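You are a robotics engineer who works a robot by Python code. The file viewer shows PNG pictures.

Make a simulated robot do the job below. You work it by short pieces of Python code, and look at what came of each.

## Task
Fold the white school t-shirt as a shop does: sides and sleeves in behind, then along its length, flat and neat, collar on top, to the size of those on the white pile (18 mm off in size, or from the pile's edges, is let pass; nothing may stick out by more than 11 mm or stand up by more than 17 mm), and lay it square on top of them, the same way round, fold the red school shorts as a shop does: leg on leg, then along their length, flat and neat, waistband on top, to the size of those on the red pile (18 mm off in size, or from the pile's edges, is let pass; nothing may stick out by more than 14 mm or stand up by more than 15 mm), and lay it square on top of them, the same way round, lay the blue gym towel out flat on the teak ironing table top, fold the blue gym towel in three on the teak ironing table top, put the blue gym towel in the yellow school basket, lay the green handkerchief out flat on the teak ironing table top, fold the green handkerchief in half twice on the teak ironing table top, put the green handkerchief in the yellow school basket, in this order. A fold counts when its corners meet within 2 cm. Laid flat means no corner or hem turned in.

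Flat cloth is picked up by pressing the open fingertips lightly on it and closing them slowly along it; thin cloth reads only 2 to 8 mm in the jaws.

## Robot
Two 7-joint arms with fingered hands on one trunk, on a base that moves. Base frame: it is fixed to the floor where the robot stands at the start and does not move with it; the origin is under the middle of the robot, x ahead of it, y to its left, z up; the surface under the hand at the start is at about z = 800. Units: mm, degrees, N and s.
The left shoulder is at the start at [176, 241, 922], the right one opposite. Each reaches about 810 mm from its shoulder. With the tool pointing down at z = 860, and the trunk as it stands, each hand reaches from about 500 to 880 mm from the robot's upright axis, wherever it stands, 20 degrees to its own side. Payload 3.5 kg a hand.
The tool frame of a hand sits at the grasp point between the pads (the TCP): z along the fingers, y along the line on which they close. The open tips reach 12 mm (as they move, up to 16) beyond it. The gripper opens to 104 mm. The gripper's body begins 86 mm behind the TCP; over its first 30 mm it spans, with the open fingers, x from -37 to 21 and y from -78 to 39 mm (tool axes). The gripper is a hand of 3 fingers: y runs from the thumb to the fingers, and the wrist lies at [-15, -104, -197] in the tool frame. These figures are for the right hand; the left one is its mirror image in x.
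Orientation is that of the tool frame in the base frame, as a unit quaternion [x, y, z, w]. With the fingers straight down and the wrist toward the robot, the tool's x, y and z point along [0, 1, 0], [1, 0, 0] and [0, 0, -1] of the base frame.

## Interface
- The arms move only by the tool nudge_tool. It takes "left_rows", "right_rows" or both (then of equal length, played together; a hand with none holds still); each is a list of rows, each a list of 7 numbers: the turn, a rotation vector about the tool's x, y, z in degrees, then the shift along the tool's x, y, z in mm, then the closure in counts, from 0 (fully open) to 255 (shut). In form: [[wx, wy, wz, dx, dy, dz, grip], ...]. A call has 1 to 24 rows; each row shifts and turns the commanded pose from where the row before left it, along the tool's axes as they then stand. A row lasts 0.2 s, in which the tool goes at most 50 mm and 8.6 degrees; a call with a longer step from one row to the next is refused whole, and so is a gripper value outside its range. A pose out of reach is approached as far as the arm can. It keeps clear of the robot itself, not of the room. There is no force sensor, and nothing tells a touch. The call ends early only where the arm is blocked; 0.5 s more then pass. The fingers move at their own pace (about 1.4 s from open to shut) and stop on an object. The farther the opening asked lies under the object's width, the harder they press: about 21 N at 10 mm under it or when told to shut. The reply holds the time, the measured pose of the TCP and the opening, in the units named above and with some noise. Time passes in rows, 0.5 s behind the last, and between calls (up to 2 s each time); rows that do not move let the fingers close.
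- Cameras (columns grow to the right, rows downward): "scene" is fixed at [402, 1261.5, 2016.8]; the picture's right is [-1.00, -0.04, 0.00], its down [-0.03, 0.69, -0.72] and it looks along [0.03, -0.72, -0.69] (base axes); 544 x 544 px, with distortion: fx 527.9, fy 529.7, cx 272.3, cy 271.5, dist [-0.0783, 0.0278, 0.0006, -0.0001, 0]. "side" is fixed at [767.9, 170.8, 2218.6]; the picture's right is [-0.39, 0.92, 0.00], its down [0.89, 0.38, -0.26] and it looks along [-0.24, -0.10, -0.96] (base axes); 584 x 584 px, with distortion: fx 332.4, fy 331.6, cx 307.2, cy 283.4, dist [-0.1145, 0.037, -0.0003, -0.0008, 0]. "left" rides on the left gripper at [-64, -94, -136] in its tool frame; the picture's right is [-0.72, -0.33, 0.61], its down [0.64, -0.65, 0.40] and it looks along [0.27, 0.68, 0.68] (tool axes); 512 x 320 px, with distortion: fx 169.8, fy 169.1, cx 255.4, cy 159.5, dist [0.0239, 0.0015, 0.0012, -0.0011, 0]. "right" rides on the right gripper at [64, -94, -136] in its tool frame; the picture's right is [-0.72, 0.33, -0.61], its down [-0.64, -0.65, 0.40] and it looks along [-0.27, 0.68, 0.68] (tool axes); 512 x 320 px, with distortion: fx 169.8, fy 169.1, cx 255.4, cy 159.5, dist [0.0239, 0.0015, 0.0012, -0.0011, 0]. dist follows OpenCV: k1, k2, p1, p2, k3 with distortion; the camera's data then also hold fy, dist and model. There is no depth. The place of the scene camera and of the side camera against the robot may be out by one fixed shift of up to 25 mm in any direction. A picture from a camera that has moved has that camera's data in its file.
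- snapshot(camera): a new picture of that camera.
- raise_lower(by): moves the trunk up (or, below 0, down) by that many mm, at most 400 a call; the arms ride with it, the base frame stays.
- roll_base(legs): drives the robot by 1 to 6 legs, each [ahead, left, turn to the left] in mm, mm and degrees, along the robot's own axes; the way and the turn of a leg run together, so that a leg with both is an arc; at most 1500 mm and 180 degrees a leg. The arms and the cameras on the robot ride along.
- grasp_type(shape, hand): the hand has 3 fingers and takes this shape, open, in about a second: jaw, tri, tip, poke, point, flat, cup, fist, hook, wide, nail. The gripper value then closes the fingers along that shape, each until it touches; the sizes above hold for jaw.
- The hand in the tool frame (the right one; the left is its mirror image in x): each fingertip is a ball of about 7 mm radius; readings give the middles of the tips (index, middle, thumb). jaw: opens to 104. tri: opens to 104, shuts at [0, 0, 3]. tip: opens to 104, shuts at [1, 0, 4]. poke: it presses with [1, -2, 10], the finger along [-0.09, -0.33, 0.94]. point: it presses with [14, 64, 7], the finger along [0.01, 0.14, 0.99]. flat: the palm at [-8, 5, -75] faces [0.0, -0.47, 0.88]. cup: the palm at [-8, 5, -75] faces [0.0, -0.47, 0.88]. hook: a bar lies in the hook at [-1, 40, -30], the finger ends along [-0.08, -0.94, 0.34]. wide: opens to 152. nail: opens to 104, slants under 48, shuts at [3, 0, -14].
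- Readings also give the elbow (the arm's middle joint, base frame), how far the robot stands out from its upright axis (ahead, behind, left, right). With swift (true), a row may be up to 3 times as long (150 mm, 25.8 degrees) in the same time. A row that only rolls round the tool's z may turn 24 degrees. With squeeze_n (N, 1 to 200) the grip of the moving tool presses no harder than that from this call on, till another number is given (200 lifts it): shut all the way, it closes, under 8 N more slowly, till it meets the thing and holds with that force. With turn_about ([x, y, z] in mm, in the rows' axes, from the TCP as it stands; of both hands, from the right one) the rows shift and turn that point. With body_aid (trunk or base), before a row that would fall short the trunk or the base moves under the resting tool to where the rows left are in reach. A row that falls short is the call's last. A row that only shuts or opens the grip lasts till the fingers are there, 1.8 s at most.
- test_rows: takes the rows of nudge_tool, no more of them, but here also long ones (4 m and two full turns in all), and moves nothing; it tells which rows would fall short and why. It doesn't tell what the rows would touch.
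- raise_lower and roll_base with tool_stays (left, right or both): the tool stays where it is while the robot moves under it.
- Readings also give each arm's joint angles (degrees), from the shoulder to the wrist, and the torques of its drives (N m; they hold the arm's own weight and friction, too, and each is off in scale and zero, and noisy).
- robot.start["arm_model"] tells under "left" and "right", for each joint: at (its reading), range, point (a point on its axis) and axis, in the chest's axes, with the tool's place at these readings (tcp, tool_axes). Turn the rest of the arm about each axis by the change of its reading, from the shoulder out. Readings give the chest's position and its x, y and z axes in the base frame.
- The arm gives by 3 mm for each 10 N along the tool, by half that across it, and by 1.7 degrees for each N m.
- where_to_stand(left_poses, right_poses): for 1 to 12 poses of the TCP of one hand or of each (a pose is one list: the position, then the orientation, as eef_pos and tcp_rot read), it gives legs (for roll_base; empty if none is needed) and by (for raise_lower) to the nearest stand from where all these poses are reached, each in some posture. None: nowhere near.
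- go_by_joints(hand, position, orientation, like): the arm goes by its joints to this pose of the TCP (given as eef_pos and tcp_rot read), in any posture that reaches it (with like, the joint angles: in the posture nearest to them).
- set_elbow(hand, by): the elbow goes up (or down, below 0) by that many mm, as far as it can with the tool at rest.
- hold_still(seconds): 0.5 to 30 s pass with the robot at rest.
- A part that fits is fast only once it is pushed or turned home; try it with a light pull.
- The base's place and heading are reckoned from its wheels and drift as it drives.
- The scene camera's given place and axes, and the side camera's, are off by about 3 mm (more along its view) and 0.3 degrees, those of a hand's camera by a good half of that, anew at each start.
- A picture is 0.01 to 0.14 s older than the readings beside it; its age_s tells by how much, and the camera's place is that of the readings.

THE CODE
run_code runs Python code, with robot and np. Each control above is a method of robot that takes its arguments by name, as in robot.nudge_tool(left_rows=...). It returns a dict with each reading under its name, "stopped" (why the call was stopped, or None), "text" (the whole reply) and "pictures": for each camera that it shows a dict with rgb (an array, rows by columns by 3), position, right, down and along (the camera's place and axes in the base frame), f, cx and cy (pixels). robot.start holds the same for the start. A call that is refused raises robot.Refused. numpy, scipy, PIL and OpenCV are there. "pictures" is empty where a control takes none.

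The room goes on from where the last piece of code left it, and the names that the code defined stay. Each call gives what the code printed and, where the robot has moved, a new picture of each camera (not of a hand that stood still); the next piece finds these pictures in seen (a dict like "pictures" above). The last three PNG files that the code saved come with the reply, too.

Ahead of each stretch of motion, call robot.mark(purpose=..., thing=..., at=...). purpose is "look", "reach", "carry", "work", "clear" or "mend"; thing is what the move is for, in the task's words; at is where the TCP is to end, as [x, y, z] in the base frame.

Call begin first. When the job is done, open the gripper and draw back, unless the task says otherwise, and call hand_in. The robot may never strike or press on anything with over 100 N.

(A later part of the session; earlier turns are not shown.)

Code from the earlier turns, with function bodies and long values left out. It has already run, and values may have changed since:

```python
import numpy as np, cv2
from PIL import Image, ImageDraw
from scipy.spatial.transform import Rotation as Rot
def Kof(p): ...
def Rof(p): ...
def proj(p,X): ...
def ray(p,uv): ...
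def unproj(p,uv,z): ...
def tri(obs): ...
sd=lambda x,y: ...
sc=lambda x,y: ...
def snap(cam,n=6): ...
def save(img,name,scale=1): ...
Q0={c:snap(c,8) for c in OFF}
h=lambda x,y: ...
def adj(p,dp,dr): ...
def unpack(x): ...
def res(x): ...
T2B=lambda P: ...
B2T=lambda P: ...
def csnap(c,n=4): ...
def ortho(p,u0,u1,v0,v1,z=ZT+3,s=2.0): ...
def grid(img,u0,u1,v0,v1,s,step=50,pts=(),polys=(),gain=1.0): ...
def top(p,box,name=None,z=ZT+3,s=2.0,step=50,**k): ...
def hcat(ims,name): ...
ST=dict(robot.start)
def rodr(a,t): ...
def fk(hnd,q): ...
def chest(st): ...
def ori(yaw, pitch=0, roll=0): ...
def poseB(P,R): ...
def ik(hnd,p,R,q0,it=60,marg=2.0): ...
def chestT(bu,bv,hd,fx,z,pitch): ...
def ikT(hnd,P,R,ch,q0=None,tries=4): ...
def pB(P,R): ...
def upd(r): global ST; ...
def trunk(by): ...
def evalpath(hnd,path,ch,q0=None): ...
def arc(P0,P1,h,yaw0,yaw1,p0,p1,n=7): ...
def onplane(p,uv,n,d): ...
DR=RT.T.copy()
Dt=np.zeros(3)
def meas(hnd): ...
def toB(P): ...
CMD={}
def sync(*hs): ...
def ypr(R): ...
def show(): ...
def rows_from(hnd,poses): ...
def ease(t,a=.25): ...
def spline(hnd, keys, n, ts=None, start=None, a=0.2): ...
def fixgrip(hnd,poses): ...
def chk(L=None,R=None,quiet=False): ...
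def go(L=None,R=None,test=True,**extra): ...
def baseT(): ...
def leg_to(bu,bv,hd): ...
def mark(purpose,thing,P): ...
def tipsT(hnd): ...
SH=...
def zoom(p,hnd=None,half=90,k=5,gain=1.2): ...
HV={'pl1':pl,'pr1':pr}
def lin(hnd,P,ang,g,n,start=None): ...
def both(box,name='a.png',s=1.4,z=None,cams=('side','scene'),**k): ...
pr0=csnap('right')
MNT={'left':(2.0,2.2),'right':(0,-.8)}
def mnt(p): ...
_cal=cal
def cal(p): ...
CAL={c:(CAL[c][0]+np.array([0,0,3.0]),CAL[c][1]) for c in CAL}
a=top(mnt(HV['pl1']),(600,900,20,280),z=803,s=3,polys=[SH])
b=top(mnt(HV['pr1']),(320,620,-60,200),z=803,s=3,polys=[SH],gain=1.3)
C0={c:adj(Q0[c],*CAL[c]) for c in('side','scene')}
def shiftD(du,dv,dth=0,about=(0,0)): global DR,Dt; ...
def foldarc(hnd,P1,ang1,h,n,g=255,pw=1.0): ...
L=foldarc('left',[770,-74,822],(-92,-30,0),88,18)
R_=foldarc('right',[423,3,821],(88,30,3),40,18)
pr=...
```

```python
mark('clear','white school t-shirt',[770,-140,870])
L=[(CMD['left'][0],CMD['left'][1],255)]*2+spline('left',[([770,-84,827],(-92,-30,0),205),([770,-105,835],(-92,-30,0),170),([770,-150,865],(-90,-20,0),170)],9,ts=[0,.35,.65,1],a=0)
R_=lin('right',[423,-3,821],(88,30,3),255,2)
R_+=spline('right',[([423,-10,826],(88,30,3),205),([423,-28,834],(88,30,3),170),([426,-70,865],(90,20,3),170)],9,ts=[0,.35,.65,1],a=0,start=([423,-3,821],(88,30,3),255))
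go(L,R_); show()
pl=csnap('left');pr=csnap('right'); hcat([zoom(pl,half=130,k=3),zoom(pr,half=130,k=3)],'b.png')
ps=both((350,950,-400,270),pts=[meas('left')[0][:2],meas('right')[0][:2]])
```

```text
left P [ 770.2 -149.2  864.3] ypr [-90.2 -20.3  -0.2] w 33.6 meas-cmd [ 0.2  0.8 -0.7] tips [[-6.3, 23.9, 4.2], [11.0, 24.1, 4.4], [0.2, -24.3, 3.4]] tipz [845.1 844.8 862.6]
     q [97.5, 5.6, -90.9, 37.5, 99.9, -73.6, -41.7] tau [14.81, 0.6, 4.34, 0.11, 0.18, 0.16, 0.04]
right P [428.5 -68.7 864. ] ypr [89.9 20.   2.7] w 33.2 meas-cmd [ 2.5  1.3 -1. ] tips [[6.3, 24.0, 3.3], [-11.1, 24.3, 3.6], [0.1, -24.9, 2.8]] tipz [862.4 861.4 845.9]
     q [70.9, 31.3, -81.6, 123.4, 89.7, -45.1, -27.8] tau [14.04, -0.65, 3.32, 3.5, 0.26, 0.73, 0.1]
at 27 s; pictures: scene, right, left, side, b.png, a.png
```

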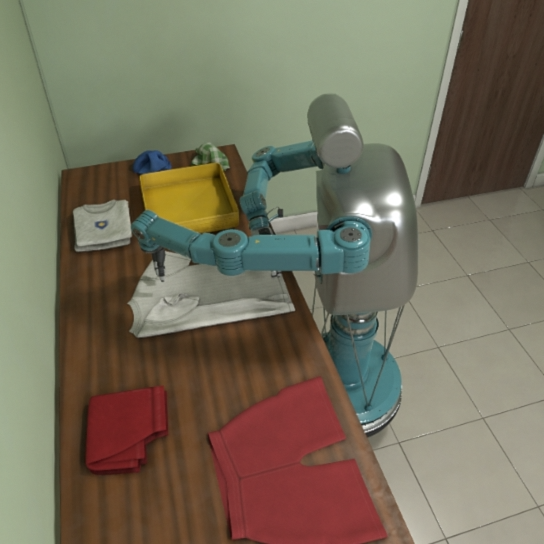

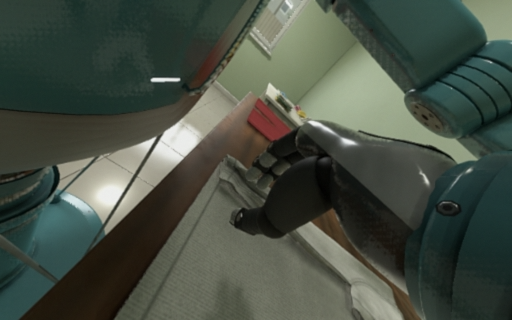

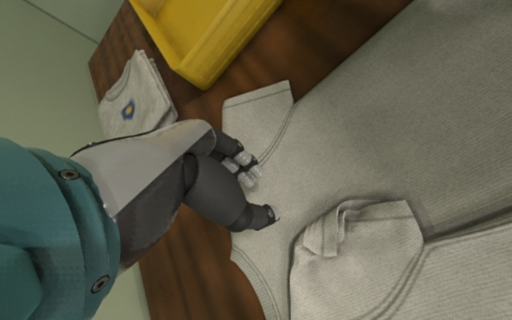

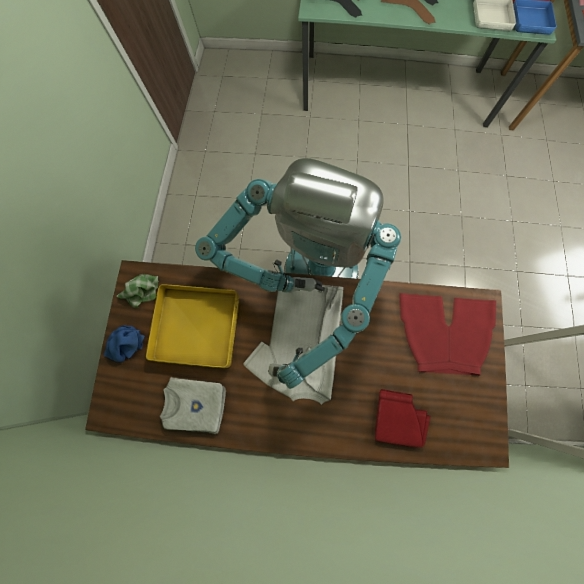

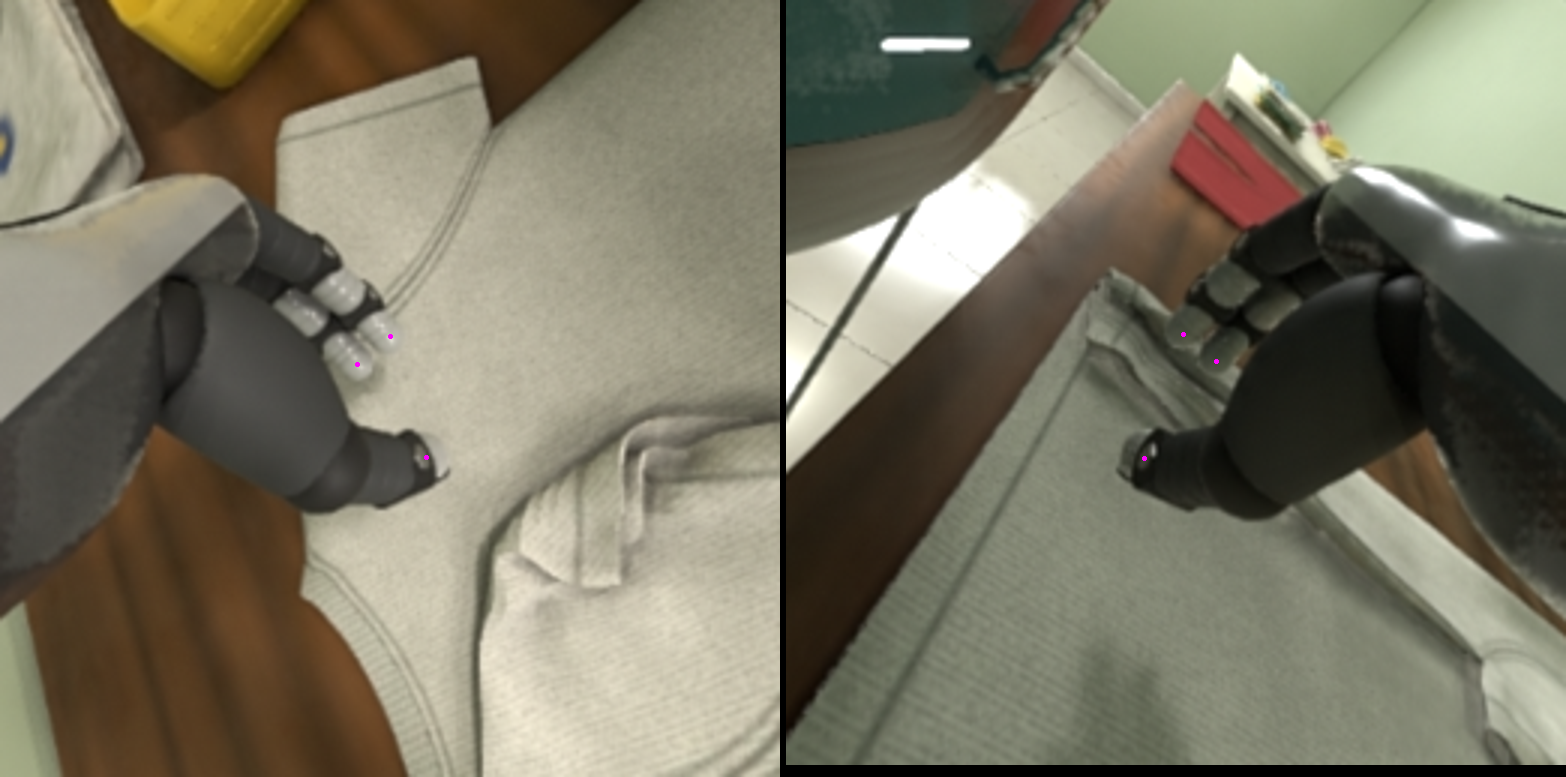

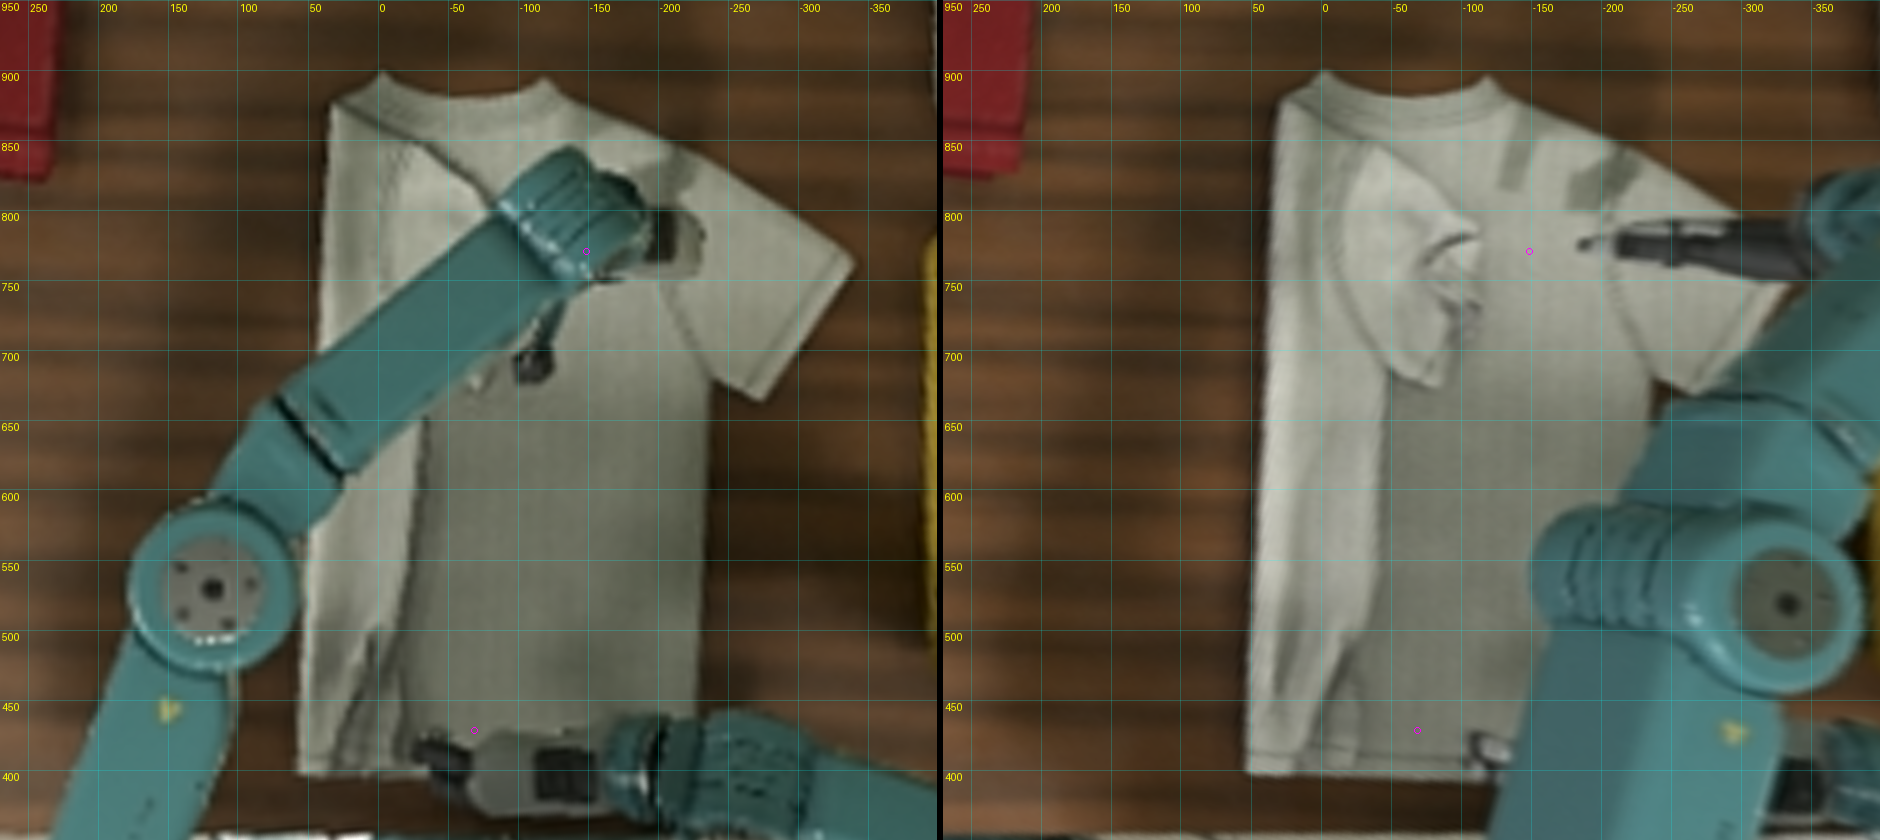

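```python
def look(p,P,half=60,k=7,gain=1.2):
    c=proj(p,T2B(P))[0]; H,W=p['rgb'].shape[:2]; x0=int(np.clip(c[0]-half,0,W-2*half));y0=int(np.clip(c[1]-half,0,H-2*half))
    im=Image.fromarray(np.clip(p['rgb'][y0:y0+2*half,x0:x0+2*half]*gain,0,255).astype(np.uint8)); im=im.resize((im.width*k,im.height*k),Image.BICUBIC)
    im.info['map']=(x0,y0,k); return im
hcat([look(pr,[440,10,810],50,8,1.6),look(ps[1],[440,10,810],40,10,1.1)],'a.png')
hcat([look(pl,[750,-70,810],80,5,1.1),look(ps[1],[750,-70,810],40,10,1.1)],'b.png')
hcat([top(pl,(600,920,-200,80),z=808,s=2.8),top(pr,(380,700,-130,100),z=808,s=2.8,gain=1.5)],'c.png')
```

```text
at 27 s; pictures: a.png, b.png, c.png
```

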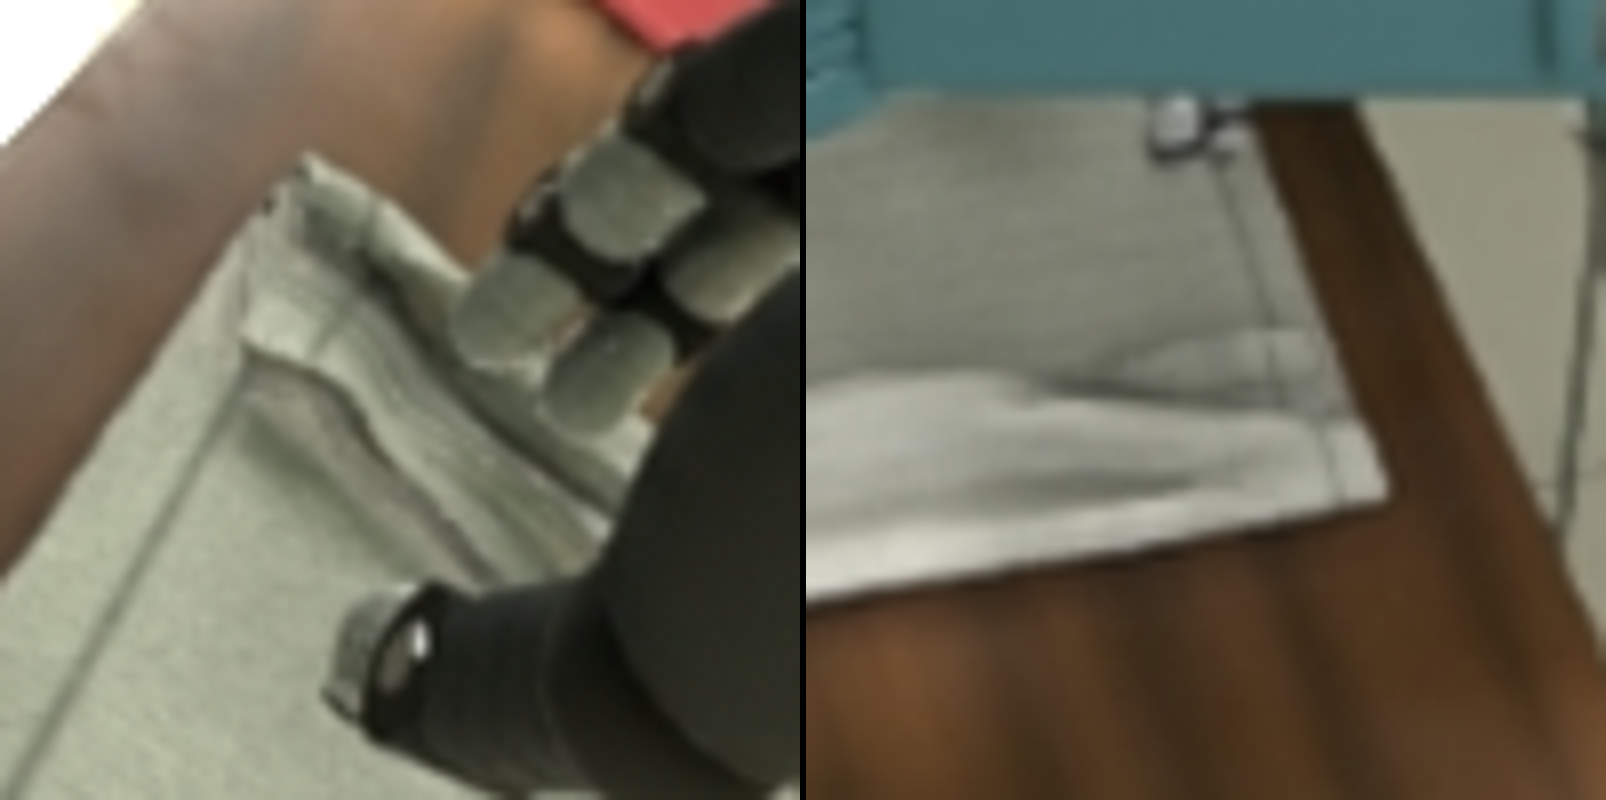

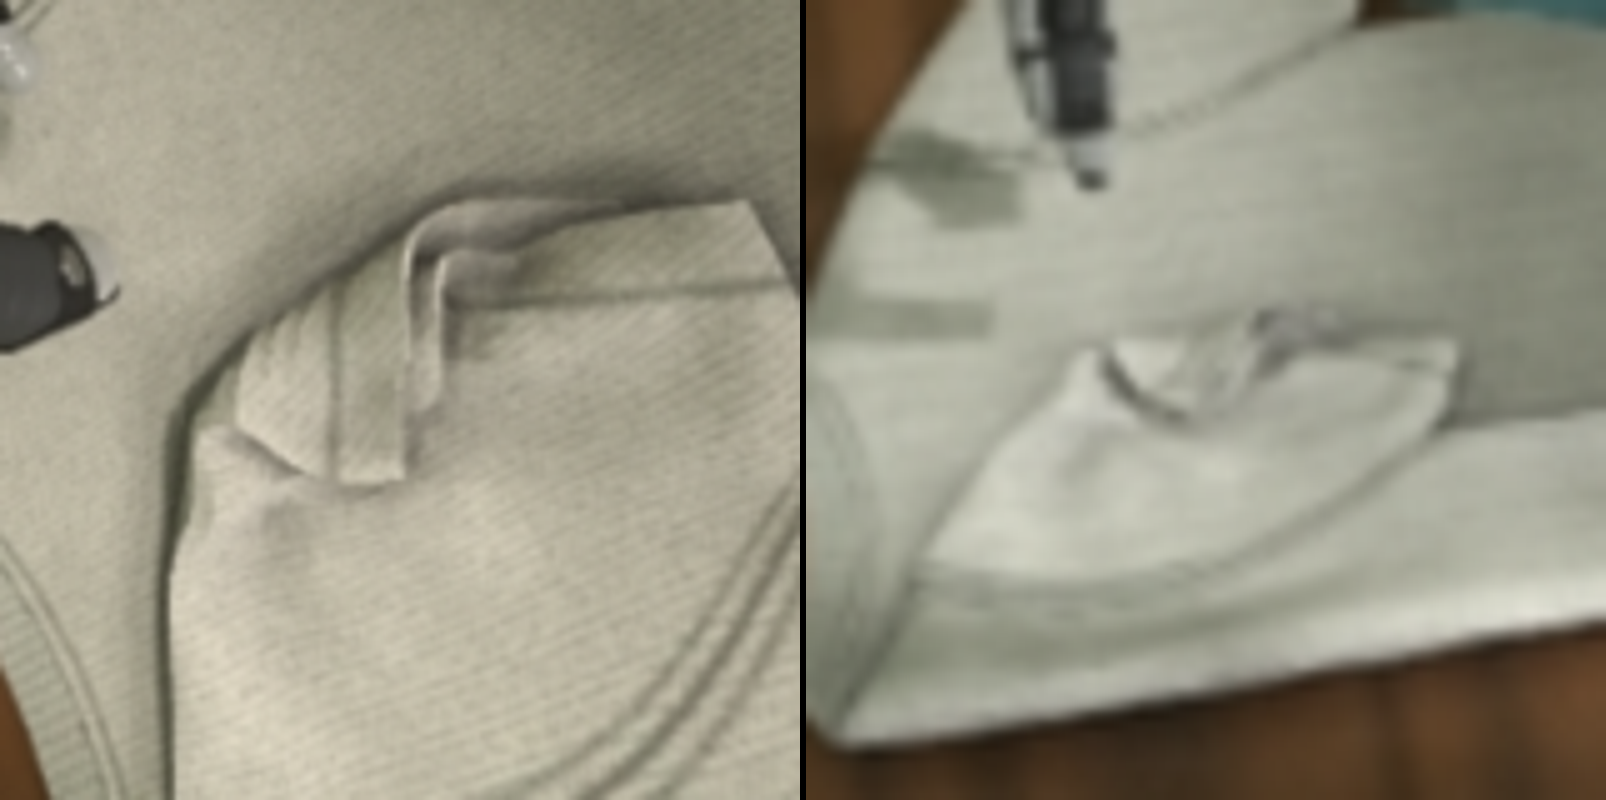

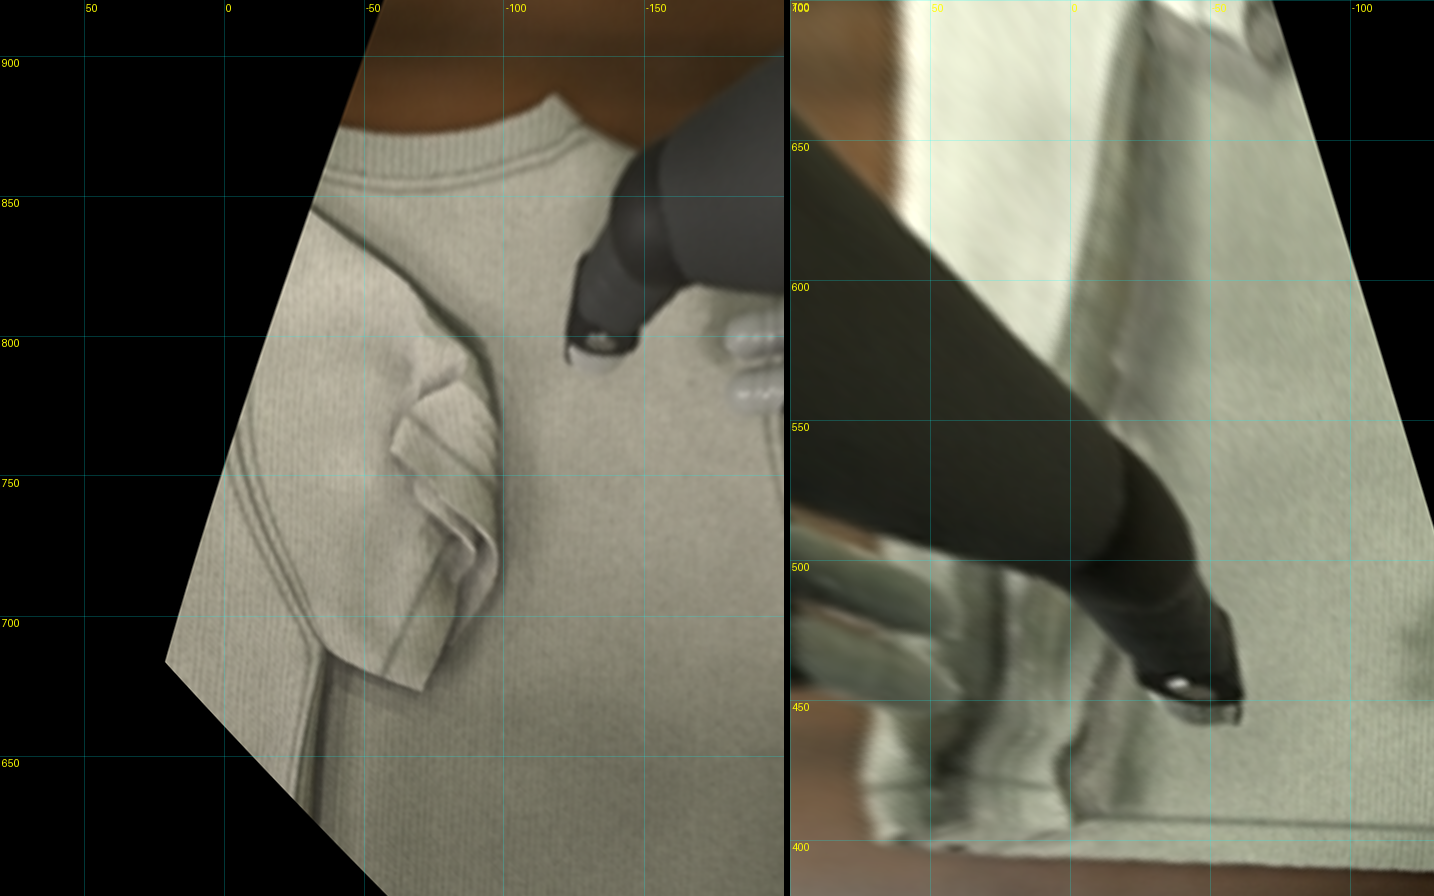

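```python
sync()
mark('work','white school t-shirt',[762,-150,850])
L=spline('left',[([762,-85,848],(-90,-12,0),255),([762,-66,820],(-90,-10,0),255)],7)
L+=spline('left',[([764,-100,818],(-90,-10,0),255),([766,-128,817.5],(-90,-10,0),255),([766,-150,850],(-90,-10,0),255)],10,ts=[0,.38,.72,1],start=([762,-66,820],(-90,-10,0),255))
R_=spline('right',[([430,-5,848],(90,12,2),255),([430,10,817],(90,10,2),255)],7)
R_+=spline('right',[([430,-2,816.5],(90,10,2),255),([430,-12,816.5],(90,10,2),255),([432,-30,850],(90,10,2),255)],10,ts=[0,.38,.72,1],start=([430,10,817],(90,10,2),255))
go(L,R_); show()
pl=csnap('left');pr=csnap('right'); hcat([look(pl,[750,-70,810],100,4,1.1),look(pr,[440,10,810],66,6,1.5)],'b.png')
ps=both((350,950,-400,270),pts=[meas('left')[0][:2],meas('right')[0][:2]])
```

```text
left P [ 767.1 -151.6  851.5] ypr [-90.2  -9.8   0.2] w 0.3 meas-cmd [ 1.1 -1.6  1.5] tips [[-5.5, 3.7, 4.4], [10.8, 0.6, 2.7], [0.8, -2.8, 2.7]] tipz [839.5 841.8 842.3]
     q [94.3, 15.5, -89.1, 51.4, 102.6, -63.4, -40.5] tau [14.41, 0.64, 5.45, 0.51, 0.21, 0.29, 0.08]
right P [433.3 -30.6 850.5] ypr [90.  10.2  2.2] w 0.1 meas-cmd [ 1.3 -0.6  0.5] tips [[6.7, 1.4, 3.2], [-11.8, 1.8, 2.8], [-1.8, 2.5, -0.5]] tipz [840.9 840.6 844.4]
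     q [75.6, 18.7, -86.0, 119.2, 78.1, -51.6, -12.8] tau [14.9, -2.07, 3.77, 2.76, 0.06, 0.71, 0.22]
at 31 s; pictures: scene, right, left, side, b.png, a.png
```

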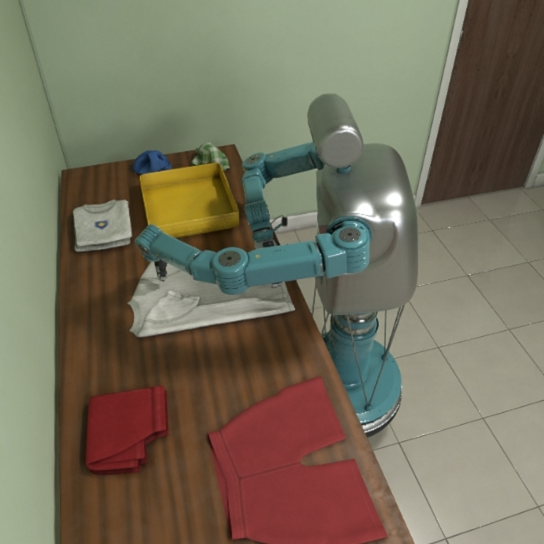

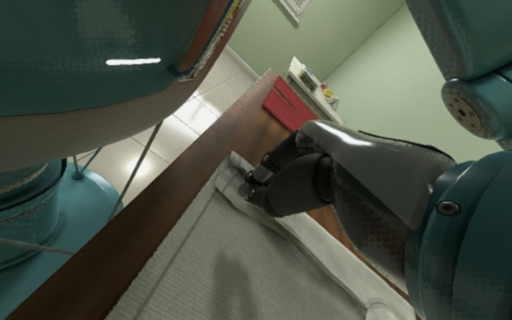

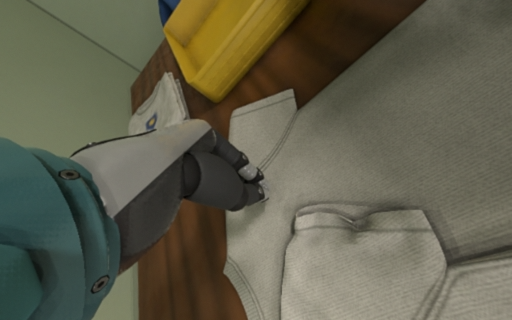

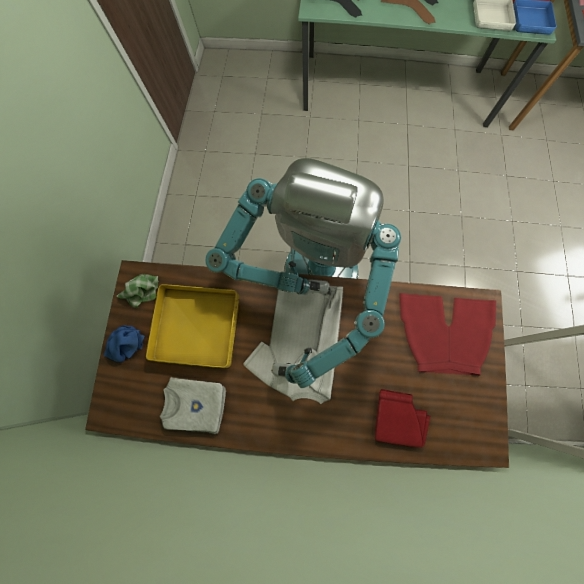

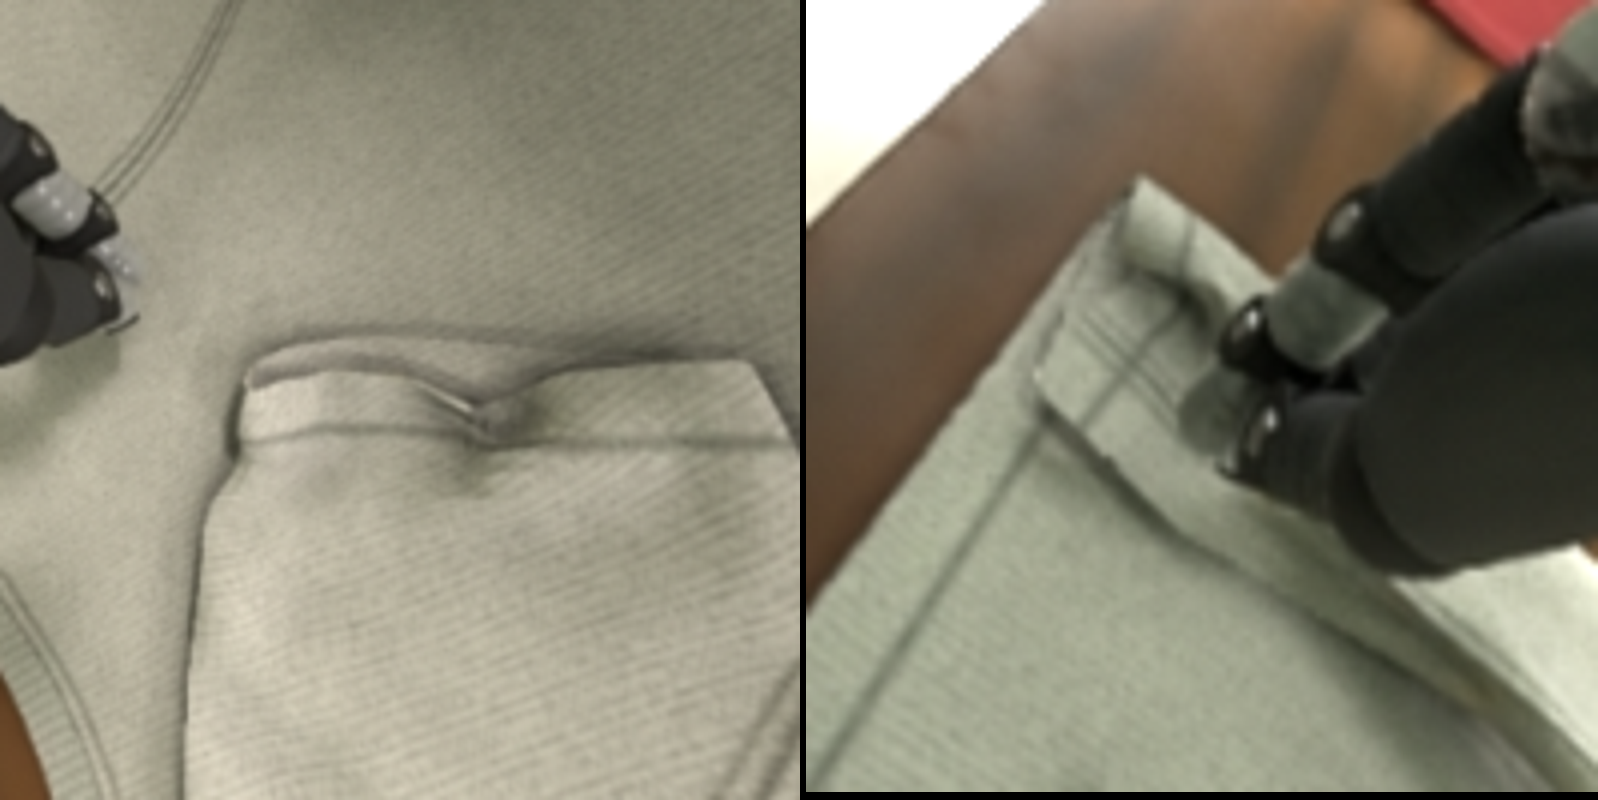

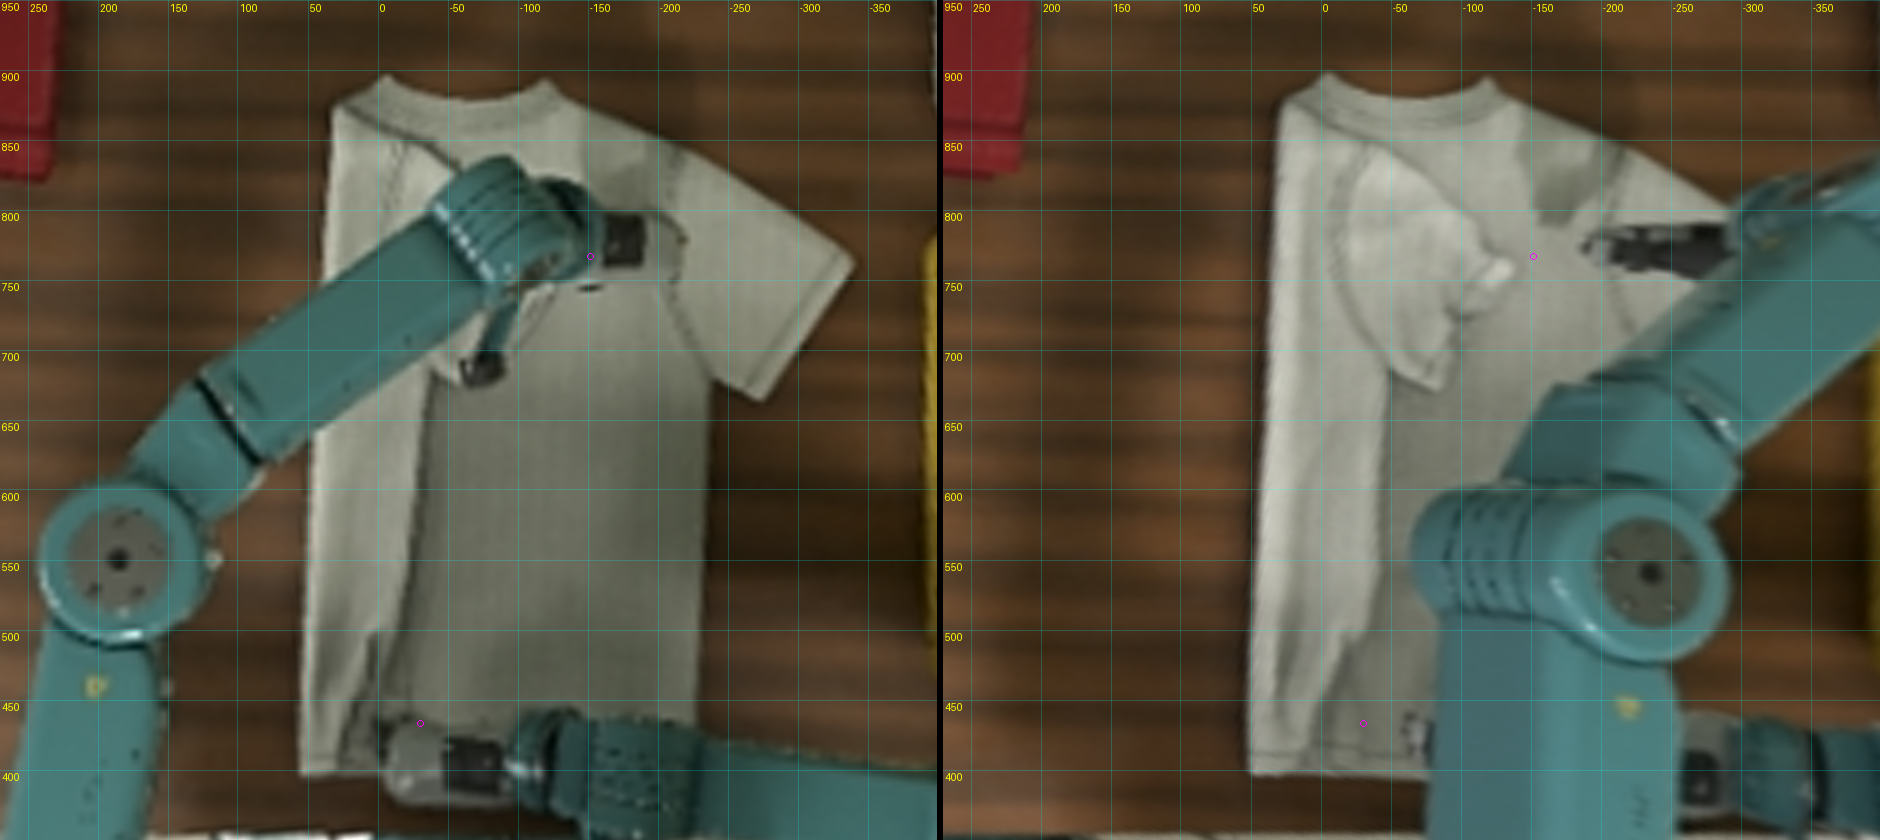

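```python
for z,nm in((870,'a.png'),(885,'b.png')):
    hcat([top(C0[c],(400,850,-800,-330),z=z,s=1.9) for c in('side','scene')],nm)
```

```text
at 31 s; pictures: a.png, b.png
```

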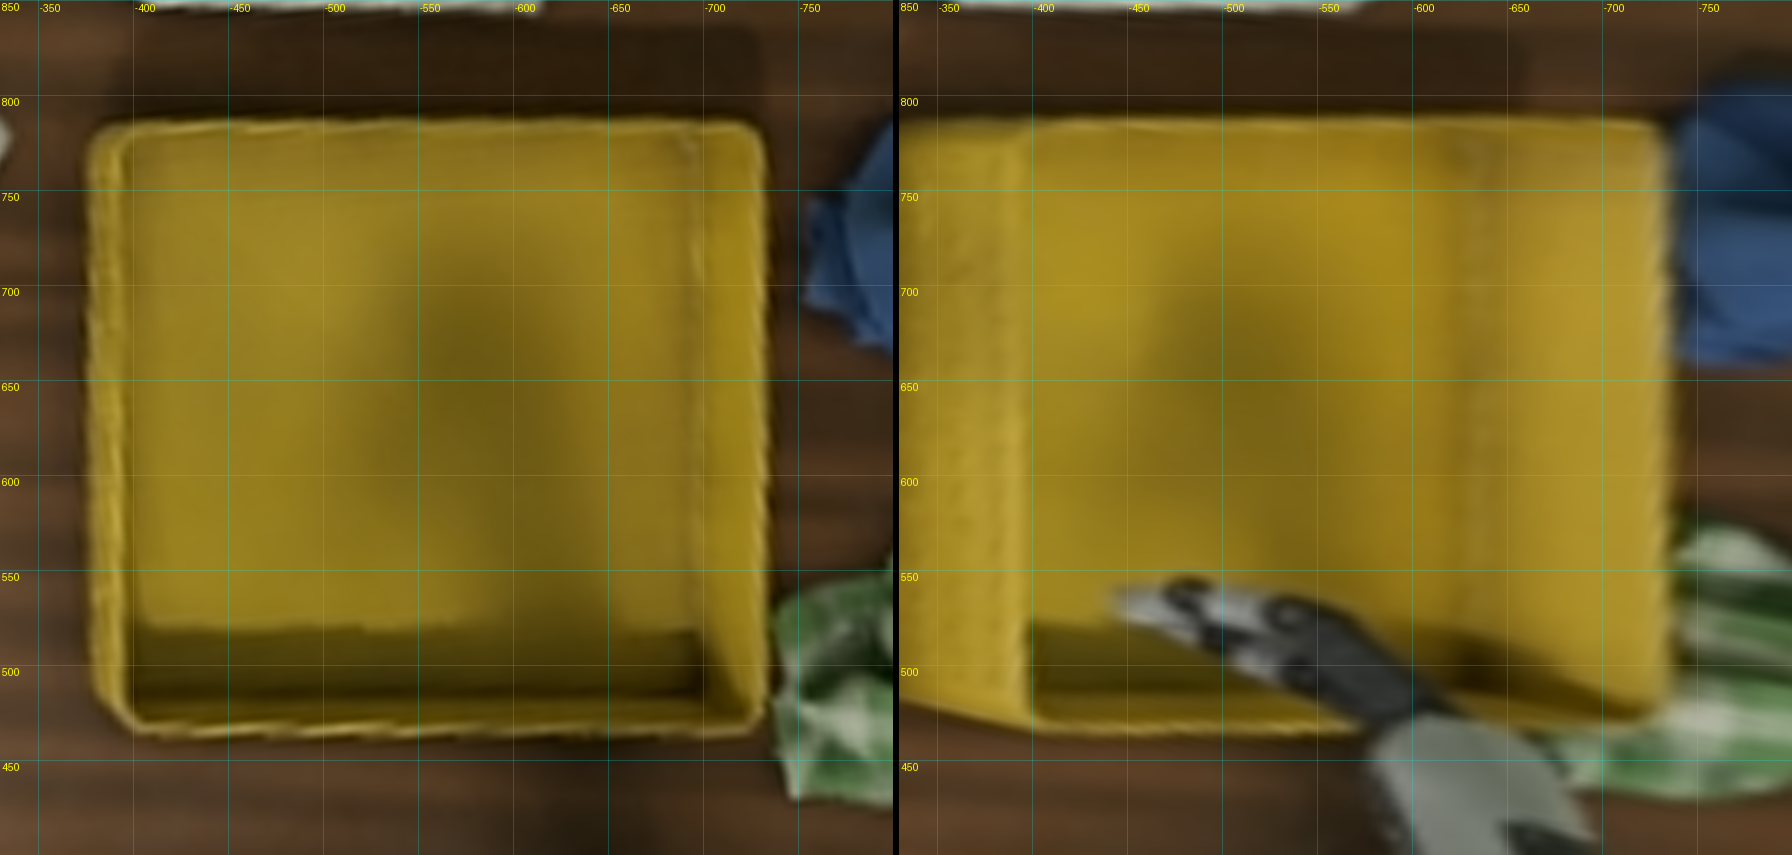

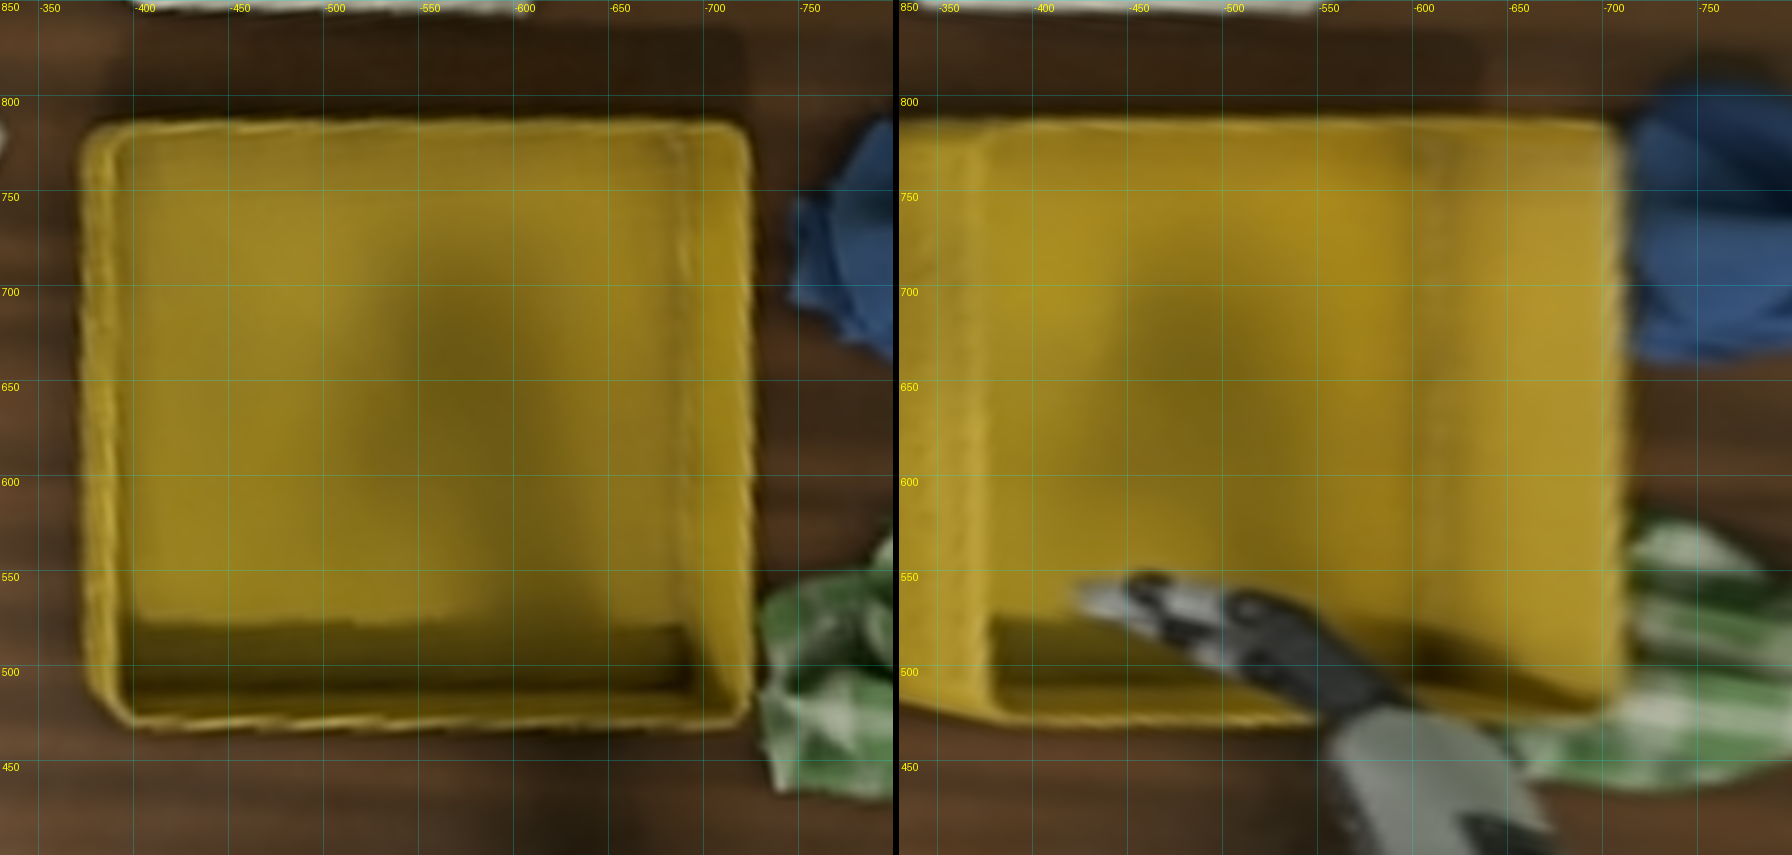

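```python
sync()
PL=[480,-120,880];PR=[640,-300,900]
for b in [(137,-32,-18.3),(130,-56,0),(122,-80,15.5)]:
    ch=chestT(*b,*trunk(200))
    for hn,P,a in(('left',PL,(-85,0,0)),('right',PR,(80,0,0))):
        q,e=ikT(hn,P,ori(*a),ch,q0=ST[hn+'_joint angles'],tries=1); print(b,hn,round(e,1),q.round(),fk(hn,q)[2][5].round())
L=spline('left',[([700,-110,880],(-88,-5,0),240),(PL,(-85,0,0),205)],14)
R_=spline('right',[([470,-230,885],(85,5,0),240),(PR,(80,0,0),205)],14)
chk(L,R_)
```

```text
(137, -32, -18.3) left 0.0 [ 98.  38. -98. 137.  57. -55.  42.] [260. 126.   0.]
(137, -32, -18.3) right 0.0 [ 91.  29. -76.  72. 110. -75. -60.] [ 517. -198.   72.]
(130, -56, 0) left 0.0 [ 99.  20. -97. 121.  71. -49.  22.] [290.  41.   6.]
(130, -56, 0) right 0.1 [ 85.  59. -73.  96. 109. -68. -49.] [ 433. -349.   55.]
(122, -80, 15.5) left 0.2 [ 97.   6. -95. 107.  84. -49.   1.] [301. -34.   9.]
(122, -80, 15.5) right 0.1 [ 80.  85. -72. 109. 114. -60. -48.] [ 338. -451.   36.]
left 14 max turn 1.7 max step 28.9
right 14 max turn 1.3 max step 39.7
every row is in reach
left fingertips at the last pose, as now bent (base frame): [[484.0, 26.0, 875.0], [503.0, 34.0, 876.0], [492.0, 31.0, 877.0]]
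right fingertips at the last pose, as now bent (base frame): [[694.0, -88.0, 898.0], [711.0, -84.0, 898.0], [701.0, -86.0, 901.0]]
at 33 s; pictures: scene, side
```

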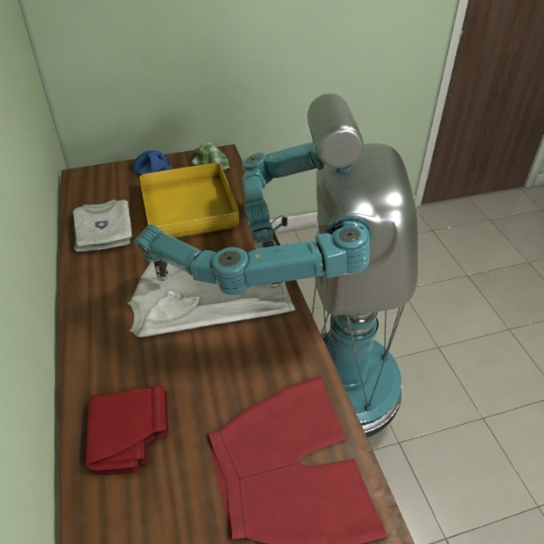

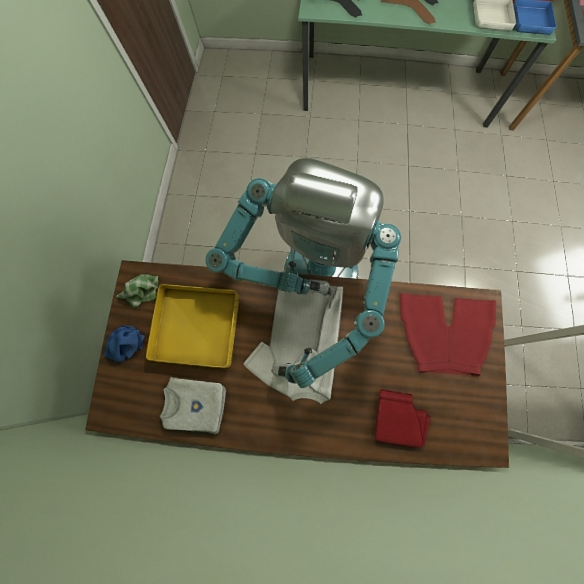

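```python
def drive(bu,bv,hd,**kw):
    d,dth=leg_to(bu,bv,hd); th=np.radians(dth)
    if abs(th)>1e-3:
        V=np.array([[np.sin(th),-(1-np.cos(th))],[1-np.cos(th),np.sin(th)]])/th; d=np.linalg.solve(V,d)
    r=upd(robot.roll_base(legs=[[float(d[0]),float(d[1]),float(dth)]],**kw)); sync(); print('base',np.round(baseT(),1),'t',ST['time_s']); return r
mark('reach','white school t-shirt',[760,-318,812])
go(L,R_)
r=drive(122,-80,15.5,tool_stays='both'); show()
pl=csnap('left');pr=csnap('right')
bx=(340,950,-450,120)
hcat([top(p,bx,z=803,s=1.1) for p in(csnap('side'),pl,pr)],'a.png')
```

```text
base [123.3 -79.8  16. ] t 41.8
left P [ 479.2 -118.9  879.4] ypr [-84.    0.3  -0.2] w 21.3 meas-cmd [0. 0. 0.] tips [[-6.2, 16.9, 4.9], [11.2, 16.6, 4.2], [0.2, -18.1, 2.8]] tipz [867.6 868.3 869.5]
     q [95.1, 5.9, -93.7, 106.5, 82.1, -50.4, 1.4] tau [10.19, -0.11, 6.53, 0.72, -0.07, 0.56, 0.1]
right P [ 641.3 -297.3  900.6] ypr [80.5 -0.5 -0.1] w 20.3 meas-cmd [0. 0. 0.] tips [[6.0, 17.3, 3.9], [-11.4, 17.3, 4.2], [-0.2, -17.6, 3.0]] tipz [889.6 889.3 890.7]
     q [77.4, 84.7, -69.8, 108.8, 113.3, -60.9, -48.5] tau [9.52, 3.39, 3.96, 0.86, 0.22, 0.41, 0.2]
at 42 s; pictures: scene, right, left, side, a.png
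```

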